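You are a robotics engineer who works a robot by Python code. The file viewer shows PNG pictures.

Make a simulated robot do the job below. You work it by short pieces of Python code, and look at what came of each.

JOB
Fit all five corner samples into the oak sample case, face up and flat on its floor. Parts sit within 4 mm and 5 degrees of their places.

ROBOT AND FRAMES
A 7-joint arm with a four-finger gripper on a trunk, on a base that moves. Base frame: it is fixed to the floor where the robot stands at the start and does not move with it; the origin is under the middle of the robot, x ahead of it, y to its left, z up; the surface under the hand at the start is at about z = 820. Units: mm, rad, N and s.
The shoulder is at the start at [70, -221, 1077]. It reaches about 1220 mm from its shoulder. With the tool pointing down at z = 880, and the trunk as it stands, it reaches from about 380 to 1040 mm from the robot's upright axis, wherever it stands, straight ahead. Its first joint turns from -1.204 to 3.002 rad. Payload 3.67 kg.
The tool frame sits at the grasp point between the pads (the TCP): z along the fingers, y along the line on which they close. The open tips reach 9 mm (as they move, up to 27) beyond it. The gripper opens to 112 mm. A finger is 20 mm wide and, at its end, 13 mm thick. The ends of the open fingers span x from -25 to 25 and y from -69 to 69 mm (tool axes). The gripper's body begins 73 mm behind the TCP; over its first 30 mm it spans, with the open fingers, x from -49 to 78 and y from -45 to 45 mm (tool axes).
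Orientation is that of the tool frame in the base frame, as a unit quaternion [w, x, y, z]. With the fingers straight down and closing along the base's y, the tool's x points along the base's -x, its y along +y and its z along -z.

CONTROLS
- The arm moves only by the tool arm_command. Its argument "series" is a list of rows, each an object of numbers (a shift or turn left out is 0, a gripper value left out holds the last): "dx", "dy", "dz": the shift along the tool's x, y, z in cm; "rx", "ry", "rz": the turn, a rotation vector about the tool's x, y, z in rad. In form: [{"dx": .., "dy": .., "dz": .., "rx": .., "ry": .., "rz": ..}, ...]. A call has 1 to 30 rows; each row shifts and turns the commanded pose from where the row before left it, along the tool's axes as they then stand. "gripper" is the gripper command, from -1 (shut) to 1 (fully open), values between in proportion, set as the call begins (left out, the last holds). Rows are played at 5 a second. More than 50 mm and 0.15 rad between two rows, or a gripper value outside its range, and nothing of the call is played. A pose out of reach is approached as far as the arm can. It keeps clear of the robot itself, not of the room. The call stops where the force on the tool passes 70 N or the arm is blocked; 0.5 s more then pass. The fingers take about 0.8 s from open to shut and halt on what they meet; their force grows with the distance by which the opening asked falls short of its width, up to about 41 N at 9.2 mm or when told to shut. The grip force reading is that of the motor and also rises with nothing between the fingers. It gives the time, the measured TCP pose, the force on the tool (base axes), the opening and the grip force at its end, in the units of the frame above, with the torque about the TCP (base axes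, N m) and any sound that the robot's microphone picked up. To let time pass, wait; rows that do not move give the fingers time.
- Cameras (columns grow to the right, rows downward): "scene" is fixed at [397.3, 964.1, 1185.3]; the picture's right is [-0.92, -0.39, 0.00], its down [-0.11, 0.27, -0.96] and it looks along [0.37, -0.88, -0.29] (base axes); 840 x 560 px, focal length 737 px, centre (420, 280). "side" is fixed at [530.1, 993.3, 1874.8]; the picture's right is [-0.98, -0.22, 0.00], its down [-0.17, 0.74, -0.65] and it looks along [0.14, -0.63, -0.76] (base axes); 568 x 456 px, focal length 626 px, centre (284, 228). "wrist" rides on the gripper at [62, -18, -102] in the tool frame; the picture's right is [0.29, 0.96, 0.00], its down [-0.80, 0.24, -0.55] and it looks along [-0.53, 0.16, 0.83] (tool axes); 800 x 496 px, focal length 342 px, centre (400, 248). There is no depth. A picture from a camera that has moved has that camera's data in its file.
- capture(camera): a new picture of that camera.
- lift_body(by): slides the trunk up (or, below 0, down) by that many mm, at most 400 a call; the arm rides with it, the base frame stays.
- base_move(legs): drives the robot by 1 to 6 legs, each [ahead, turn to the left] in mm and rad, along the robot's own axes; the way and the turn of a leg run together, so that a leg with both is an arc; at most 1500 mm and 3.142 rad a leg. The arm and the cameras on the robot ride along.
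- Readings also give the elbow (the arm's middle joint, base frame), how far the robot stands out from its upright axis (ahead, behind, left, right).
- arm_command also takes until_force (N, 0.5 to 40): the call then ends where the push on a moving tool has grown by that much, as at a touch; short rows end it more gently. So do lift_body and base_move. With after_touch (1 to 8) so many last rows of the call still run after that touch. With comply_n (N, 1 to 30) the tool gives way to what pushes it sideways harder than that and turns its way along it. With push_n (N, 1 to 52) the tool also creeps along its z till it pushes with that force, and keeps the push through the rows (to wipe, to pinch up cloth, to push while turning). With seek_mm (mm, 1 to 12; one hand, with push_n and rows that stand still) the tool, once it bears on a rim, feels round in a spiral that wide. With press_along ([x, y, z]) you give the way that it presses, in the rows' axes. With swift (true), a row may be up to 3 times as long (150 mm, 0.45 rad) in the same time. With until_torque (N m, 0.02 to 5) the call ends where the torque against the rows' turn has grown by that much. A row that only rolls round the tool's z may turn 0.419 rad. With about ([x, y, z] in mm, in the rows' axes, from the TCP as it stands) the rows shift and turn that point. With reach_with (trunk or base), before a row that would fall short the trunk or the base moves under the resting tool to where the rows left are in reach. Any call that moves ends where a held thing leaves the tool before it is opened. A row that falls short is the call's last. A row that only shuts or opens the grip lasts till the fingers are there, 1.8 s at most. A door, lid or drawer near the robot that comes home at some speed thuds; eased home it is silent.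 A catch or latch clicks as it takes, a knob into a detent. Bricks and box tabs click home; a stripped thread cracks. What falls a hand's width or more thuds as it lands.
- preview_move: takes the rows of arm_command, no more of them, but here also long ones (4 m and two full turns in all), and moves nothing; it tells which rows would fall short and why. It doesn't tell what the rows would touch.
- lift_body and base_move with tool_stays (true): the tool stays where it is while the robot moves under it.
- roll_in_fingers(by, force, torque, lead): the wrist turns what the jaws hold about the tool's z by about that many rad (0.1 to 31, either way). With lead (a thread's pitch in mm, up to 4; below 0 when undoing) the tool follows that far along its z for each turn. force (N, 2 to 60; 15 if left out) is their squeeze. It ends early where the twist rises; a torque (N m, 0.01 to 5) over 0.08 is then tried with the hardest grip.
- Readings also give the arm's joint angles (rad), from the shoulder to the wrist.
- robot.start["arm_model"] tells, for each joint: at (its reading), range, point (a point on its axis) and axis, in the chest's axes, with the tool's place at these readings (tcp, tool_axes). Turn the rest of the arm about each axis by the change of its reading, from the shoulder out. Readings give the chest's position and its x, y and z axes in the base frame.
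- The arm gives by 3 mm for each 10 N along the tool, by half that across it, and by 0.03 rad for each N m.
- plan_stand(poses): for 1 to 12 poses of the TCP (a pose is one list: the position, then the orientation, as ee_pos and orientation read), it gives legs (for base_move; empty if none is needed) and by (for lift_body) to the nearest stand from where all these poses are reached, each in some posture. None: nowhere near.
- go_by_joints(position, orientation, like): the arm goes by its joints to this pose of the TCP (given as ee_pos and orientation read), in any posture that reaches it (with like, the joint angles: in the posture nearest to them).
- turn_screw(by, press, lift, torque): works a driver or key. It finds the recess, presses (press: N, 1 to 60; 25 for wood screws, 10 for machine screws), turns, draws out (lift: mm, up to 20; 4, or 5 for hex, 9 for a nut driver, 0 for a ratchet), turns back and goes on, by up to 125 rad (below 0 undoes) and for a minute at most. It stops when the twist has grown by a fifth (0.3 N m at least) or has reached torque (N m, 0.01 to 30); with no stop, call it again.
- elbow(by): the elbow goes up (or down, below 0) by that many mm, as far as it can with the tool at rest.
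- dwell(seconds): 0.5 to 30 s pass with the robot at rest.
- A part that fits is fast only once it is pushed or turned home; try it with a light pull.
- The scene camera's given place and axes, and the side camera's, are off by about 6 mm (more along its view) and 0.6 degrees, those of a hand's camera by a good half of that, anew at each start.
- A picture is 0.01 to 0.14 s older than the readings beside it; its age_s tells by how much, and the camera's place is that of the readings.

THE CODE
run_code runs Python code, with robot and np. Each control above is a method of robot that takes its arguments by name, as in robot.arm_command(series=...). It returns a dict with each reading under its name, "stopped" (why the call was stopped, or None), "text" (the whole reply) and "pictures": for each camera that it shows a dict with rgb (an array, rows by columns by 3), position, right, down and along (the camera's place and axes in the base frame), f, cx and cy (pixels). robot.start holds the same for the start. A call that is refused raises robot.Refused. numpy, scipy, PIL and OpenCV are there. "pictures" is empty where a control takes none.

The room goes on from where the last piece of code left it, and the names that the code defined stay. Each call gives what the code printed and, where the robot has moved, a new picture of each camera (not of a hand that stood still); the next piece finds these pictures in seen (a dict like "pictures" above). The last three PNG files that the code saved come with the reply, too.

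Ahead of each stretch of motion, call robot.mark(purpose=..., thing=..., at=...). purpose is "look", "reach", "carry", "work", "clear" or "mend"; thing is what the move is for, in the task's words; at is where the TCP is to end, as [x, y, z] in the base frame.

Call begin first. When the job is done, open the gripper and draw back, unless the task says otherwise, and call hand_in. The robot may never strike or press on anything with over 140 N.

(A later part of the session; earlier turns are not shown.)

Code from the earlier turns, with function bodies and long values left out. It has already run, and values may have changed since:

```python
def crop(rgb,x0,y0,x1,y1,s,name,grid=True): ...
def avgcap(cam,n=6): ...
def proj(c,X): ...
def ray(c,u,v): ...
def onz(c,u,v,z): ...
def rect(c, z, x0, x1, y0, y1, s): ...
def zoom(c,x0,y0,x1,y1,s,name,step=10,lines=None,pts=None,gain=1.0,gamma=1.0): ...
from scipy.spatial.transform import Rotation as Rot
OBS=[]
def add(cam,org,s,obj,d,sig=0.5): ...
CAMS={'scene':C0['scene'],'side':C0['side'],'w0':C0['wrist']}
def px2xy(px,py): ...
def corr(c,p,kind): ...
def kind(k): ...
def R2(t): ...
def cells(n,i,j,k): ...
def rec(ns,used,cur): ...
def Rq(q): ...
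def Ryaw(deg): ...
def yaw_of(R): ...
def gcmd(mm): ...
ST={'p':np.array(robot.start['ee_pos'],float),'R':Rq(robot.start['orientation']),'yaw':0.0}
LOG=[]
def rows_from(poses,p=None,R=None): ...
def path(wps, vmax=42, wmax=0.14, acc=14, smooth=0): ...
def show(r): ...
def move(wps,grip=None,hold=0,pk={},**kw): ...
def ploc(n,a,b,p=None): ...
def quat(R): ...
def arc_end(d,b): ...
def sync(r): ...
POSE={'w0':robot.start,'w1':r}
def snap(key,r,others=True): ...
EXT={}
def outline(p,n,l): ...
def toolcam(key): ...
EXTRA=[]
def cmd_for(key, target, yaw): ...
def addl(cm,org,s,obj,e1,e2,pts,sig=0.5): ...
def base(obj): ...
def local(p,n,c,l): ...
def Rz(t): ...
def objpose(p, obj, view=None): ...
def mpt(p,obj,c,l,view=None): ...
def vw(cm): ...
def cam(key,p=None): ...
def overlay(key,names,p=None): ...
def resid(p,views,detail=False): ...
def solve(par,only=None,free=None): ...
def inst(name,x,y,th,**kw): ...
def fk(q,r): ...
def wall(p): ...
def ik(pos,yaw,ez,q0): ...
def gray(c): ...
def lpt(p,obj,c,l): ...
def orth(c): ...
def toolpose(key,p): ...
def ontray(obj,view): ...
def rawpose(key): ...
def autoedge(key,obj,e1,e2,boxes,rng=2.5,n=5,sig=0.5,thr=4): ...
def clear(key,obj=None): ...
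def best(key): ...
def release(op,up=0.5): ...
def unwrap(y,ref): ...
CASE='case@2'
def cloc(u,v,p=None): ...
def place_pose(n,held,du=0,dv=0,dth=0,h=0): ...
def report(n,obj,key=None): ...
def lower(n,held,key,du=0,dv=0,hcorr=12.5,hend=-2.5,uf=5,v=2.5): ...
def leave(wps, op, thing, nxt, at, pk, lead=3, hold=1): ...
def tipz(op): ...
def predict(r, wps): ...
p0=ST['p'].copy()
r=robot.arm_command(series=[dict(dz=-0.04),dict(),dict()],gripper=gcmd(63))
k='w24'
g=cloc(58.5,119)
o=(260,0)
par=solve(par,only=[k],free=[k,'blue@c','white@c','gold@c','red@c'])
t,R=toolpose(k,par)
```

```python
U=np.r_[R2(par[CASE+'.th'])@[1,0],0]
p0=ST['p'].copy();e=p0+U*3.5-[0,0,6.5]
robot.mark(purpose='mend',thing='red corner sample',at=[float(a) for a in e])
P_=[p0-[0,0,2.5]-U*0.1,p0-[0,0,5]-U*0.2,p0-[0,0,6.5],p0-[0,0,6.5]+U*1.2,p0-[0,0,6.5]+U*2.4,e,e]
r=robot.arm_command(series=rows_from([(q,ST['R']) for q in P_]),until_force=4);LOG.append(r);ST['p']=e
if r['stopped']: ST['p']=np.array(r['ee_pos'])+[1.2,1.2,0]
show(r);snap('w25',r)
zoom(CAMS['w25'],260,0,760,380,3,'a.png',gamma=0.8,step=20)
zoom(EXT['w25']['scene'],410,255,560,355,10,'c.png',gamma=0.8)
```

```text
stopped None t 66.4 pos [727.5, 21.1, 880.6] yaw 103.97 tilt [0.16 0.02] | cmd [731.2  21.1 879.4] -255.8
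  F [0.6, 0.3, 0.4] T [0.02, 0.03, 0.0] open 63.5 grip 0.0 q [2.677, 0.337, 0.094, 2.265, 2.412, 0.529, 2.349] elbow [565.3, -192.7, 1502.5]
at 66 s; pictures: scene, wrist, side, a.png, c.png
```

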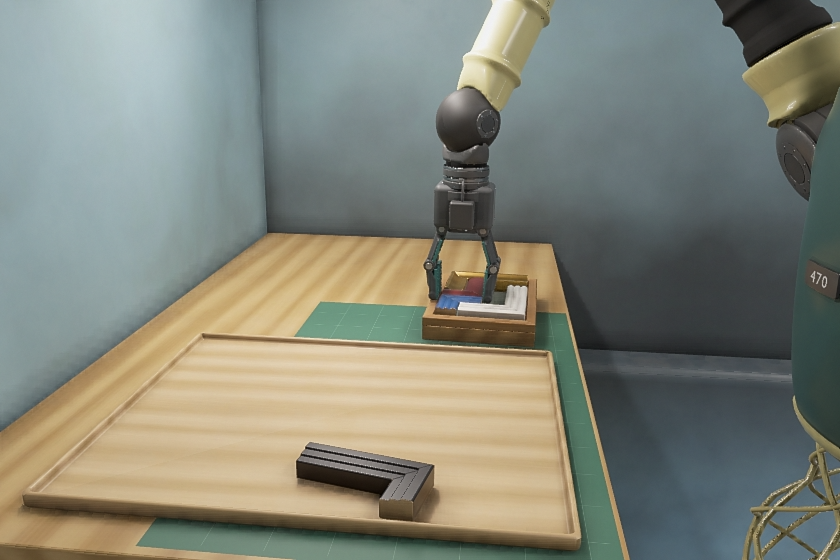

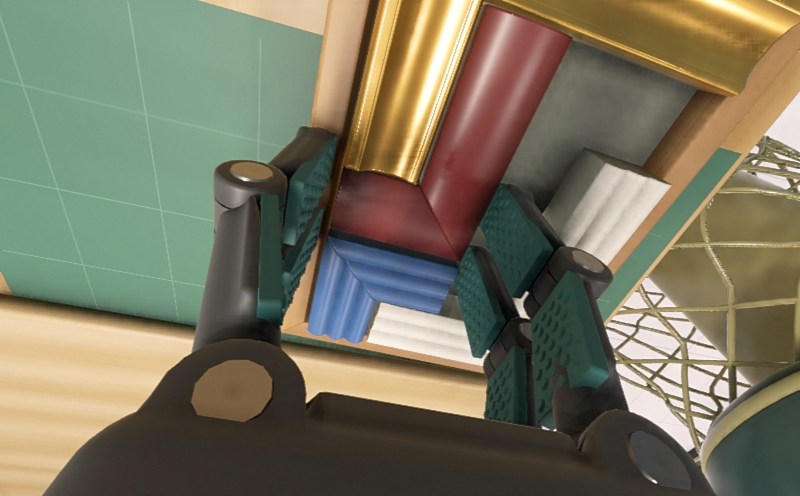

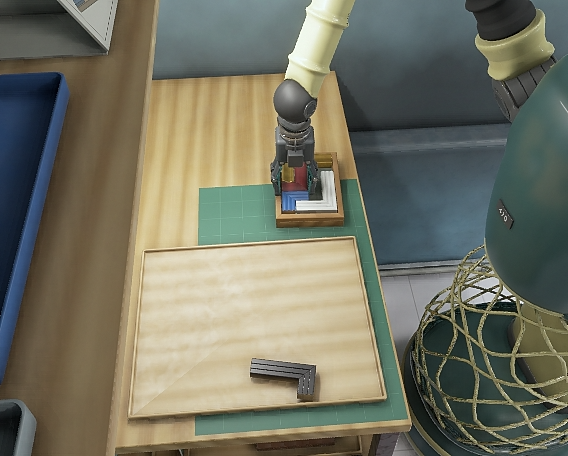

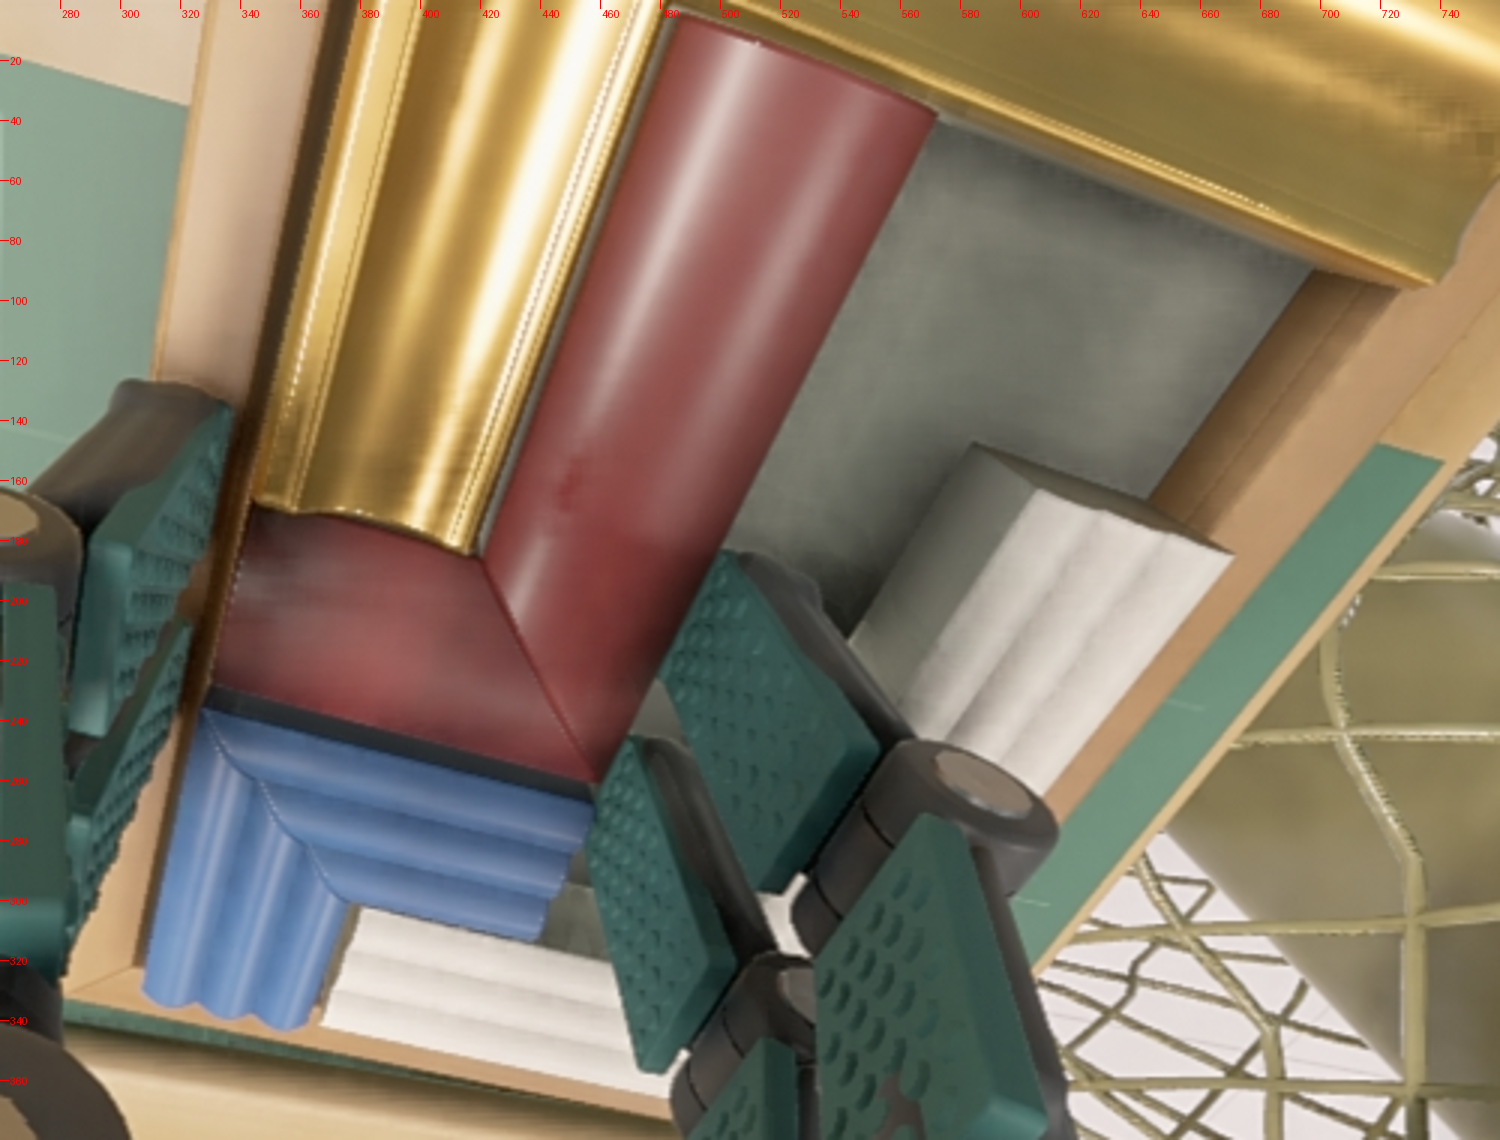

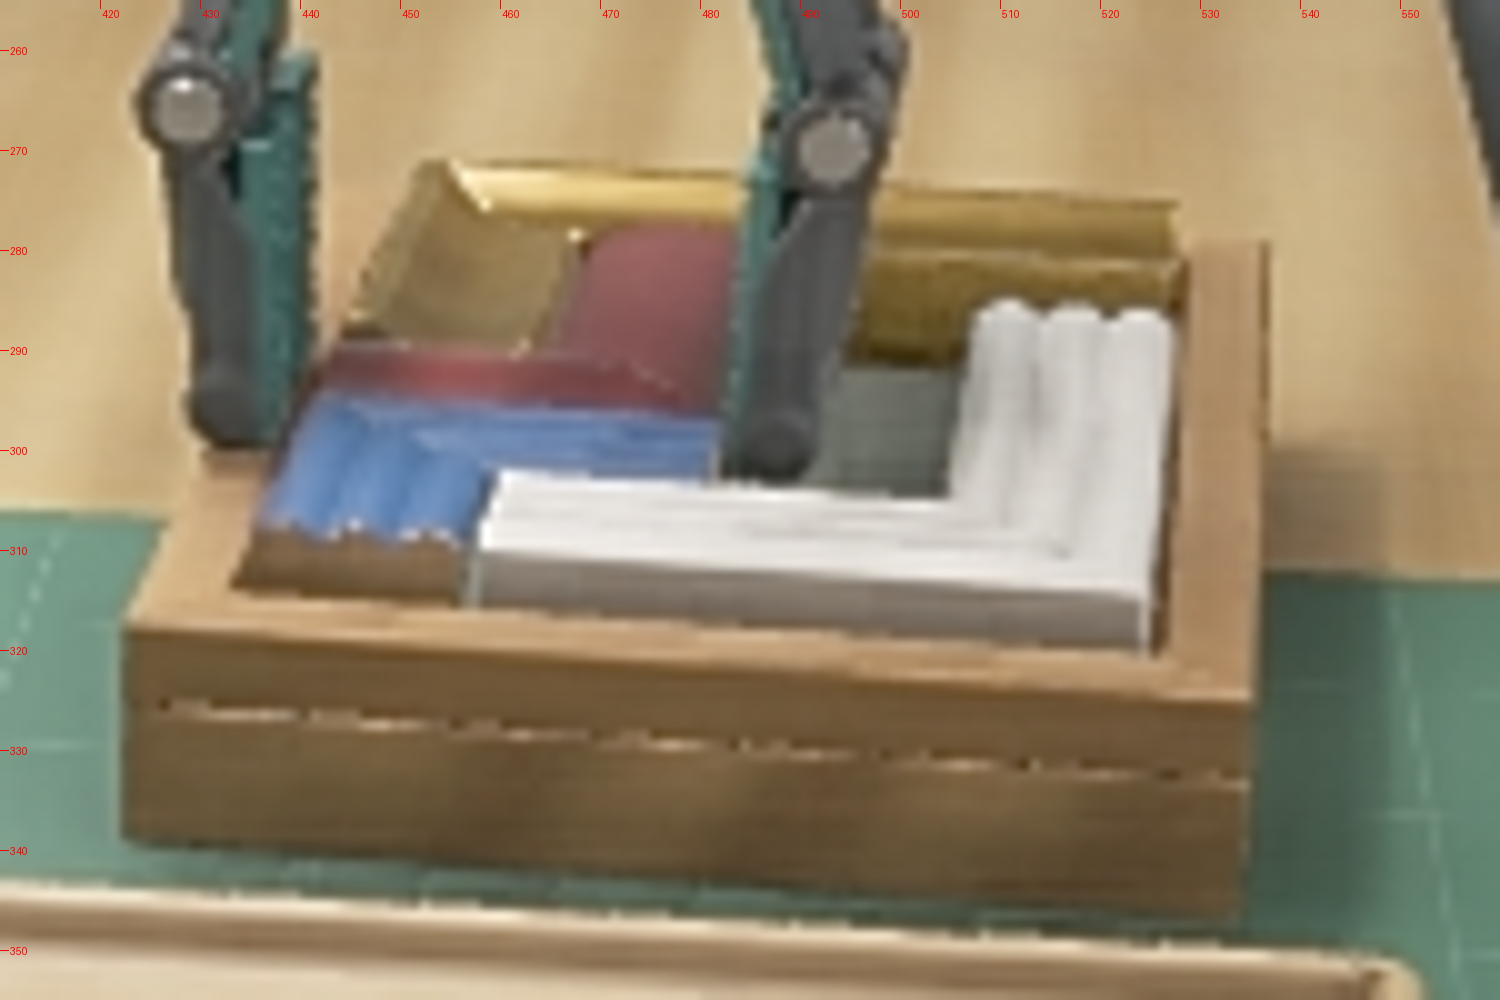

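```python
k='w25';g=cloc(60.5,119);inst('red@c2',g[0],g[1],-76);o=(260,0)
add(k,o,3,'white@c',dict(Ai_b=(974,440),Ai_t=(1038,487),Ao_t=(1235,554),Bo_t=(321,1025),Bi_t=(359,904)),0.8)
add(k,o,3,'gold@c',dict(Ao_t=(249,501),Ai_t=(472,557)),0.8)
add(k,o,3,'blue@c',dict(Ao_t=(141,990),Ai_t=(307,1022),Bo_t=(596,801),O_t=(201,707)),0.8)
par=solve(par,only=[k],free=[k])
autoedge(k,CASE,'pp_ot','mp_ot',[(295,300,470,390)],rng=3)
autoedge(k,CASE,'pp_ot','pm_ot',[(290,40,340,122)],rng=3)
autoedge(k,CASE,'pp_it','pm_it',[(330,5,380,122)],rng=3)
autoedge(k,CASE,'mp_ot','mm_ot',[(620,152,730,270)],rng=3)
autoedge(k,CASE,'mp_if','mm_if',[(640,98,710,158)],rng=3)
add(k,o,3,'red@c2',dict(Ai_t=(684,16),Ao_t=(938,114),O_t=(599,784),I_t=(483,558),Bo_t=(210,683)),0.7)
par=solve(par,only=[k],free=[k,'blue@c','white@c','gold@c','red@c2'])
report('red','red@c2')
for n in['blue','gold','white']: report(n,n+'@c')
print([(l[1],l[2],l[3],round(float(l[4]),1)) for l in resid(par,[],True) if k in l[0] and abs(l[4])>0.9])
t,R=toolpose(k,par);print('tool uv',R2(-par[CASE+'.th'])@(t[:2]-[par[CASE+'.x'],par[CASE+'.y']])+[60,90],'tip h',t[2]-tipz(63.5)-par['case.zf'])
g=ploc('black',62,14.2);yw=unwrap(np.degrees(par['black.th'])+180,-175)
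best(k);p0=ST['p'].copy()
predict(POSE[k],path([(p0[0],p0[1],915,ST['yaw']),(g[0],g[1],865,yw),(g[0],g[1],915,yw),(*cloc(45,93),890,-76)]))
```

```text
rms 0.79
w25: tx=0.40±0.16 ty=0.20±0.15 tz=0.17±0.23 rx=0.01±0.07 ry=0.00±0.07 rz=-0.03±0.07 
wrist cam in tool [ 63.63 -20.09 -99.66]
    pp_ot mp_ot [0.3, 0.3, 0.3, 0.3, 0.4]
    pp_ot pm_ot [0.4, 0.6, 0.7, 0.8, 0.6]
    pp_it pm_it [0.3, 0.6, 0.6, 0.6, 0.8]
    mp_ot mm_ot [-0.7, -0.7, -0.6, -0.6, -0.6]
    mp_if mm_if [0.3, 0.2, 0.3, 0.3, 0.3]
rms 0.79
w25: tx=0.57±0.09 ty=0.12±0.16 tz=0.26±0.12 rx=-0.04±0.06 ry=0.04±0.08 rz=0.02±0.06 
wrist cam in tool [ 63.63 -20.09 -99.66]
   red@c2 O uv [ 60.8 118.7] off [ 0.08 -0.53] h 0.0
   red@c2 Ao uv [59.9 30.3] off [-0.9  -0.53] h 0.0
   red@c2 Bo uv [119.2 118.1] off [ 0.08 -1.18] h 0.0
   blue@c O uv [119.8 121. ] off [0.49 0.3 ] h 0.0
   blue@c Ao uv [119.5 179.6] off [0.26 0.3 ] h 0.0
   blue@c Bo uv [ 61.3 120.8] off [0.49 0.07] h 0.0
   gold@c O uv [118.7   0.5] off [-0.57 -0.27] h 0.0
   gold@c Ao uv [119.   89.1] off [-0.27 -0.27] h 0.0
   gold@c Bo uv [0.2 0.9] off [-0.57  0.12] h 0.0
   white@c O uv [1.000e-01 1.797e+02] off [-0.51  0.36] h 0.0
   white@c Ao uv [-0.7 61. ] off [-1.37  0.36] h 0.0
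   white@c Bo uv [ 88.9 179.1] off [-0.51 -0.29] h 0.0
[('white@c', 'Ai_b', 'u', -1.5), ('white@c', 'Bi_t', 'u', 1.3), ('white@c', 'Bi_t', 'v', 1.1)]
tool uv [ 91.76627669 104.44131799] tip h 16.21757164109988
predicted q [ 2.44  1.01  0.64  2.37  1.78  1.18 -0.27] elbow [ 638. -448. 1286.] wall 62
at 66 s; pictures: none, as the robot has not moved
```

```python
def sim(r,wps,W,bias=0,q0=None):
    q=np.array(r['joint angles'],float)
    for w in wps:
        for it in range(2):
            p,R,pts=fk(q,r);e=np.r_[w[:3]-p,300*Rot.from_matrix(Ryaw(w[3])@R.T).as_rotvec()]
            J=np.zeros((6,7))
            for i in range(7):
                d=np.zeros(7);d[i]=1e-4;p2,Rr,_=fk(q+d,r);J[:,i]=np.r_[p2-p,300*Rot.from_matrix(Rr@R.T).as_rotvec()]/1e-4
            q+=W*(np.linalg.pinv(J*W)@e)
    return q,fk(q,r)[2][3]
def seg(a,b,ya,yb,n=10):
    A=np.r_[POSE[a]['ee_pos'],ya];B=np.r_[POSE[b]['ee_pos'],yb];return [A+(B-A)*(i+1)/n for i in range(n)]
pairs=[('w8','w9',15,14),('w11','w12',14,9),('w13','w14',8.4,-165.8),('w15','w16',-166,-165),('w17','w18',-166,-166),('w19','w20',-166,-161.5),('w21','w22',-160.5,-256)]
for w7 in(1,1.5,2.5,10):
    W=np.array([1,1,1,1,1,1,w7]);print(w7,[(round(wall(sim(POSE[a],seg(a,b,ya,yb),W)[1])),round(wall(POSE[b]['elbow']))) for a,b,ya,yb in pairs])
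    print('   next',round(wall(sim(POSE['w25'],path([(p0[0],p0[1],915,ST['yaw']),(g[0],g[1],865,yw),(g[0],g[1],915,yw),(*cloc(45,93),890,-76)]),W)[1])))
```

```text
1 [(194, 191), (477, 469), (560, 360), (611, 582), (257, 246), (375, 378), (371, 318)]
   next 62
1.5 [(205, 191), (474, 469), (446, 360), (613, 582), (254, 246), (378, 378), (291, 318)]
   next 140
2.5 [(212, 191), (472, 469), (348, 360), (614, 582), (252, 246), (380, 378), (237, 318)]
   next 236
10 [(216, 191), (471, 469), (284, 360), (615, 582), (251, 246), (382, 378), (209, 318)]
   next 309
at 66 s; pictures: none, as the robot has not moved
```

```python
best('w25');ST['p']+=[1.0,1.0,-0.5];p0=ST['p'].copy()
g=ploc('black',60,14.2);yw=unwrap(np.degrees(par['black.th'])+180,-175)
robot.mark(purpose='reach',thing='black corner sample',at=[float(g[0]),float(g[1]),865.])
wps=[(*(p0-U*1.0)[:2],912,ST['yaw']),(p0[0]-8,p0[1]+50,920,ST['yaw']+8),(g[0]+6,g[1]-40,912,yw-4),(g[0],g[1],888,yw)]
r=move(wps,pk=dict(smooth=22,vmax=42,wmax=0.145),hold=1)
snap('w26',r);print(rawpose('w26')[0],'wall',wall(r['elbow']))
for w7 in(1,1.5,2.5): print(w7,round(wall(sim(POSE['w25'],seg('w25','w26',-256,yw),np.array([1,1,1,1,1,1,w7]))[1])),round(wall(sim(r,path([(*cloc(45,91),890,-76)]),np.array([1,1,1,1,1,1,w7]))[1])))
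zoom(CAMS['w26'],250,0,600,330,4,'a.png',gamma=0.6,step=20,lines=overlay('w26',['black']))
zoom(EXT['w26']['side'],265,140,355,240,12,'b.png',gamma=0.8)
```

```text
stopped None t 70.0 pos [653.7, 462.7, 887.0] yaw -174.96 tilt [-0.1  -0.23] | cmd [656.5 464.9 888. ] -175.15
  F [-0.1, -0.6, -0.5] T [0.0, -0.02, 0.01] open 63.5 grip 0.2 q [2.222, -0.01, 0.838, 1.672, 2.321, 0.939, 1.515] elbow [639.5, 59.8, 1373.9]
[655.38303962 462.09285879 887.2452464 ] wall 544.2860000000001
1 543 65
1.5 569 106
2.5 587 146
at 70 s; pictures: scene, wrist, side, a.png, b.png
```

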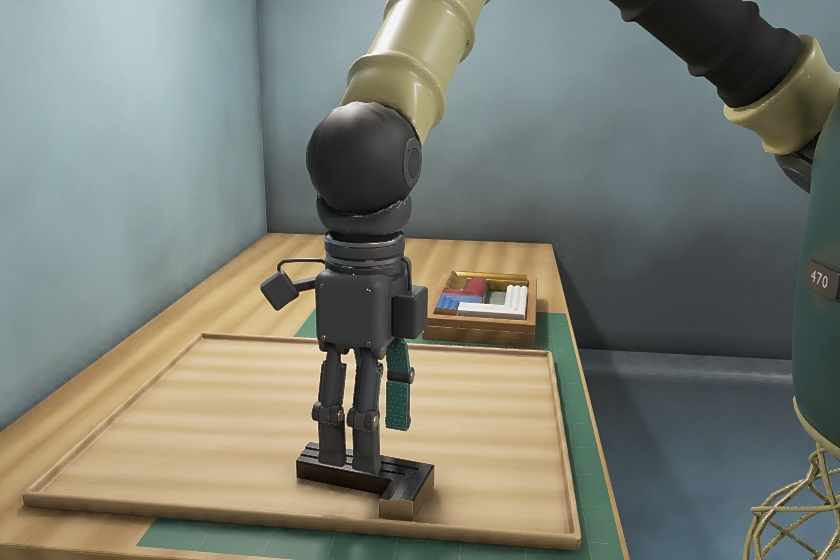

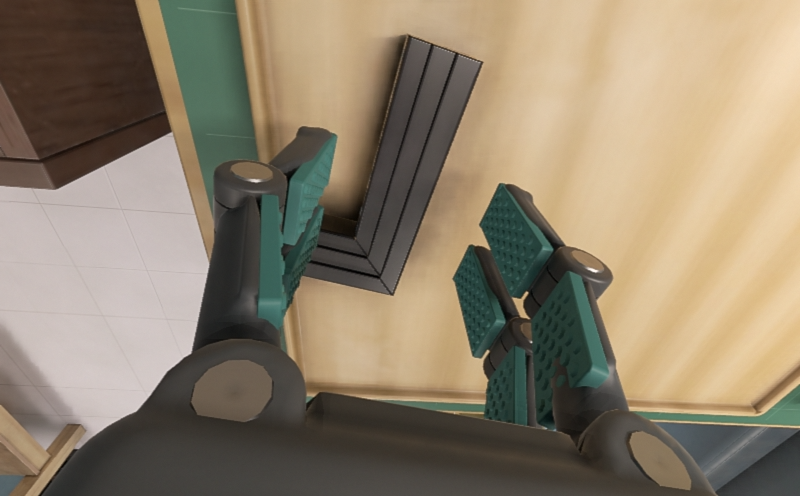

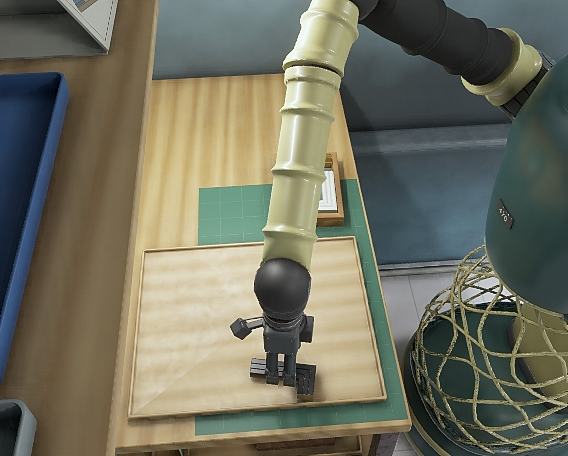

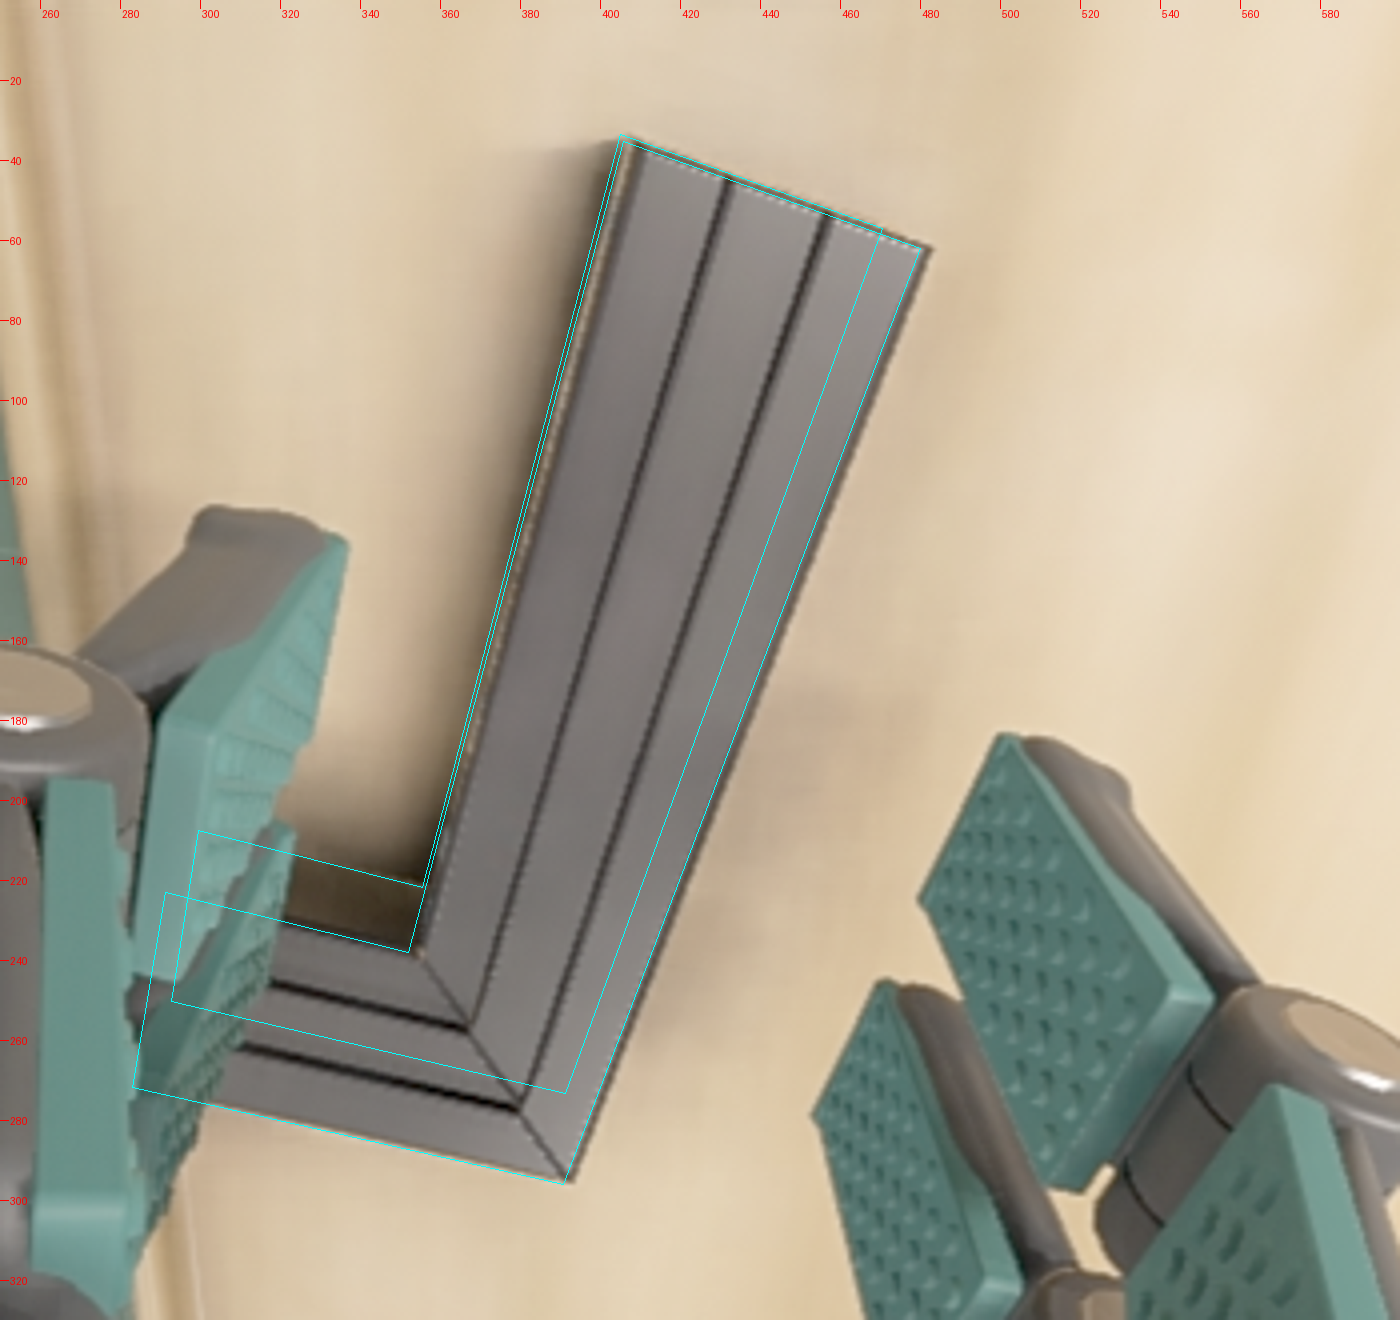

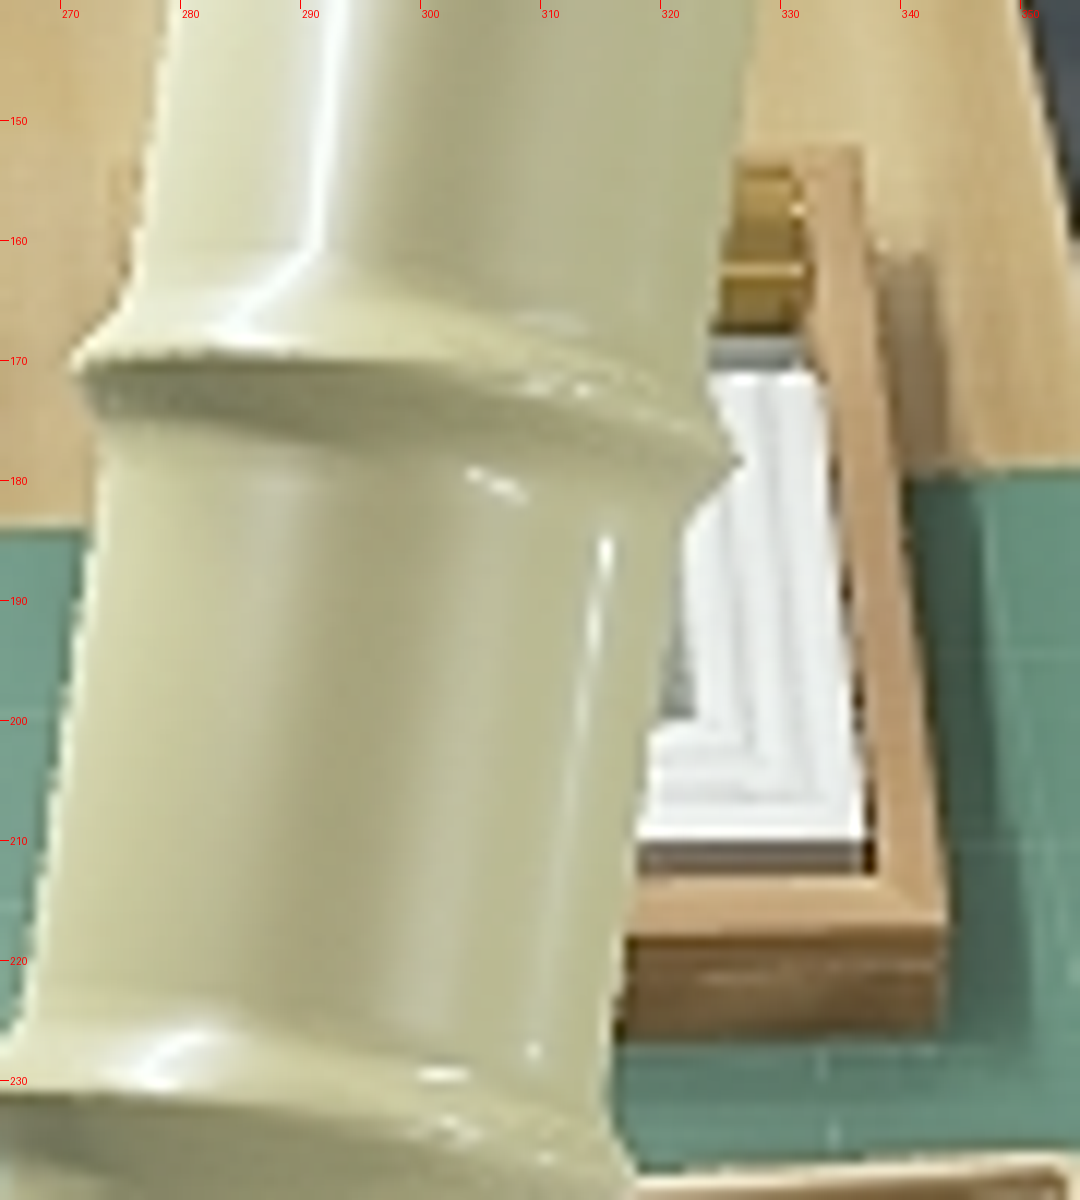

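```python
rl=POSE['w26'];q=np.array(rl['joint angles'])
for ez in(1374,1395,1410,1420,1430):
    q,pts,c=ik(np.array(rl['ee_pos']),-175,ez,q);r2=dict(rl);r2['joint angles']=q
    print(ez,q.round(2),pts[3].round(),'%.1f'%c,[round(wall(sim(r2,path([(*cloc(45,91),890,-76)]),np.array([1,1,1,1,1,1,w7]))[1])) for w7 in(1,1.5,2.5)])
```

```text
1374 [ 2.22 -0.01  0.84  1.67  2.32  0.93  1.52] [ 641.   61. 1374.] 0.0 [64, 105, 145]
1395 [ 2.28 -0.06  0.76  1.67  2.44  0.87  1.44] [ 613.   78. 1395.] 0.0 [84, 143, 198]
1410 [ 2.32 -0.11  0.7   1.67  2.55  0.83  1.36] [ 588.   93. 1410.] 0.0 [105, 180, 247]
1420 [ 2.36 -0.16  0.65  1.67  2.64  0.8   1.29] [ 567.  106. 1420.] 0.0 [126, 212, 285]
1430 [ 2.4  -0.21  0.59  1.67  2.78  0.77  1.2 ] [ 540.  123. 1430.] 0.0 [156, 254, 329]
at 70 s; pictures: none, as the robot has not moved
```

```python
add('w26',(250,0),4,'black',dict(Ai_t=(630,137),Ao_t=(934,246),O_t=(573,1185),I_t=(416,950),I_b=(428,885)),0.7)
par=solve(par,only=['black','w26'],free=['black','w26'])
g=ploc('black',60,14.2);zg=par['tray.z']+12.5+tipz(28.5)
robot.mark(purpose='reach',thing='black corner sample',at=[float(g[0]),float(g[1]),float(zg)])
tgt=cmd_for('w26',[*g,zg-0.7],np.degrees(par['black.th'])+180); print(zg,tgt)
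r=robot.elbow(by=52);show(r)
if not r['stopped'] and np.linalg.norm(np.array(r['ee_pos'])-POSE['w26']['ee_pos'])<4:
    r=move([tgt],grip=gcmd(48),pk=dict(vmax=10,acc=8),until_force=6)
    if not r['stopped'] and abs(r['ft_force'][2])<4 and abs(r['ee_pos'][2]-zg)<2.0:
        r=move([tgt],grip=gcmd(22),hold=1)
snap('w27',r);print(rawpose('w27')[0],[round(wall(sim(r,path([(*cloc(45,91),890,-76)]),np.array([1,1,1,1,1,1,w7]))[1])) for w7 in(1,1.5,2.5)])
```

```text
rms 0.79
black: x=597.93±0.11 y=445.58±0.16 th=4.88±0.12 h=20.12±0.19 LA=118.38±0.16 LB=58.42±0.16 w=28.41±0.10 hi=16.40±0.19 
w26: tx=-0.53±0.22 ty=0.71±0.24 tz=-0.08±0.37 rx=0.01±0.07 ry=0.01±0.07 rz=-0.01±0.07 
wrist cam in tool [ 63.63 -20.09 -99.66]
865.1258559257469 (np.float64(658.1613903163762), np.float64(466.92769869947705), np.float64(865.257347067677), np.float64(-175.30010357057049))
stopped None t 71.2 pos [654.1, 462.3, 887.0] yaw -174.96 tilt [-0.1  -0.23] | cmd [656.5 464.9 888. ] -175.15
  F [1.2, -0.8, -0.1] T [0.01, 0.02, -0.01] open 63.5 grip 0.1 q [2.368, -0.168, 0.639, 1.674, 2.674, 0.798, 1.271] elbow [559.5, 110.9, 1421.9]
stopped None t 72.7 pos [655.4, 466.6, 863.2] yaw -174.96 tilt [-0.1  -0.23] | cmd [658.2 466.9 865.3] -175.3
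  F [-0.6, 0.4, 0.0] T [0.0, 0.0, 0.01] open 47.9 grip 0.1 q [2.295, -0.134, 0.682, 1.663, 2.543, 0.805, 1.363] elbow [590.3, 107.2, 1395.5]
stopped None t 73.8 pos [655.9, 466.6, 862.9] yaw -174.96 tilt [-0.1  -0.23] | cmd [658.2 466.9 865.3] -175.3
  F [-0.6, 1.6, 0.8] T [0.0, -0.01, -0.01] open 28.5 grip 24.5 q [2.295, -0.134, 0.681, 1.663, 2.545, 0.806, 1.361] elbow [590.3, 107.2, 1395.5]
[658.6185166  466.11493609 862.94816881] [110, 186, 254]
at 74 s; pictures: scene, wrist, side
```

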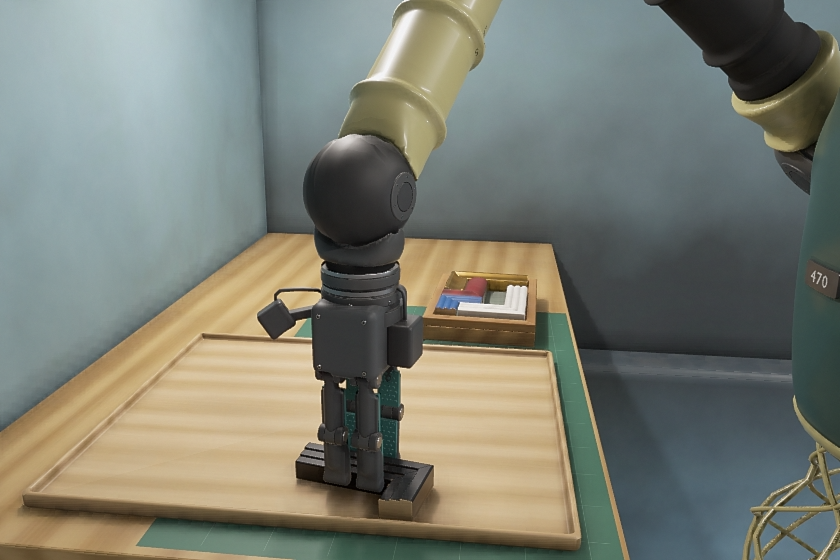

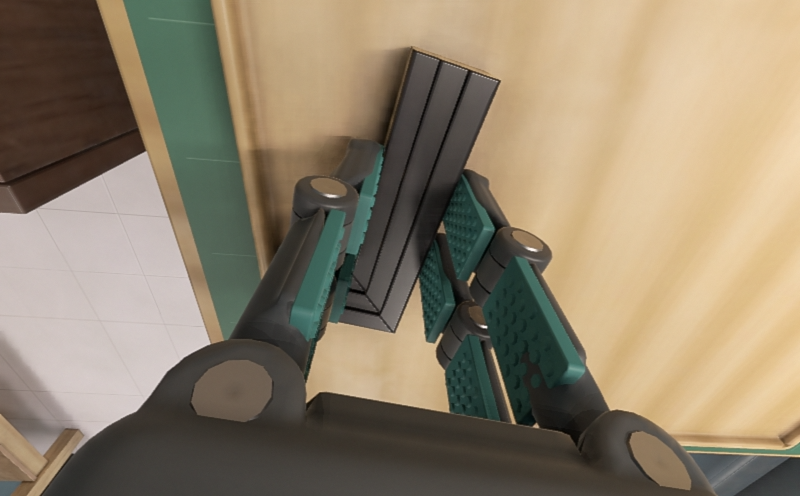

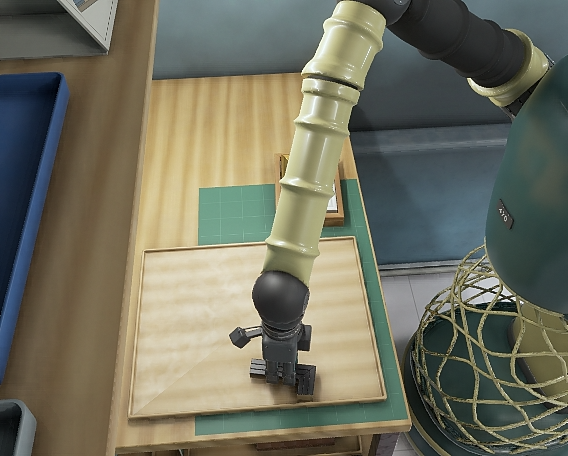

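```python
inst('black@h',60.5,14.2,180,z=-37.,rx=0.,ry=0.);EXTRA.append(ontray('black@h','w27'))
best('w27');ST['p']+=[-0.5,0,1.0]
T,y=place_pose('black','black@h',h=27,du=-0.6);y=unwrap(y,-76);print(T,y)
robot.mark(purpose='carry',thing='black corner sample',at=[float(T[0]),float(T[1]),float(T[2]-17)])
p0=ST['p'].copy();y0=ST['yaw']
r=move([(p0[0],p0[1],892,y0),(p0[0]+3,p0[1]-40,914,y0+10),(T[0]-5,T[1]+90,918,y)],pk=dict(smooth=22,vmax=42,wmax=0.145,acc=18))
pw=wall(sim(r,path([(*T,y)]),np.ones(7))[1]);print('wall',wall(r['elbow']),'predicted',pw)
if not r['stopped'] and pw>115:
    r=move([(T[0]-1,T[1]+15,914,y),(*T,y)],pk=dict(smooth=12,vmax=30),hold=2);print('wall',wall(r['elbow']))
snap('w28',r);print(rawpose('w28')[0],yaw_of(rawpose('w28')[1]))
zoom(CAMS['w28'],240,0,560,360,4,'a.png',gamma=0.6,step=20)
zoom(CAMS['w28'],480,0,800,380,4,'b.png',gamma=0.7,step=20)
zoom(EXT['w28']['scene'],410,245,560,355,10,'c.png',gamma=0.7)
```

```text
[685.70713807  -3.85218703 905.32197078] -76.00467888973294
stopped None t 77.3 pos [677.8, 84.9, 914.2] yaw -76.19 tilt [-0.41  0.03] | cmd [680.7  86.1 918. ] -76.0
  F [0.0, 0.4, -0.2] T [0.04, 0.03, 0.02] open 28.5 grip 24.8 q [2.457, 0.744, 0.67, 2.295, 1.951, 1.04, -0.218] elbow [653.0, -336.0, 1368.5]
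wall 164.06400000000008 predicted 79.51290763698842
[678.57922501  86.66280279 915.12307222] -76.22863610780071
at 77 s; pictures: scene, wrist, side, a.png, b.png, c.png
```

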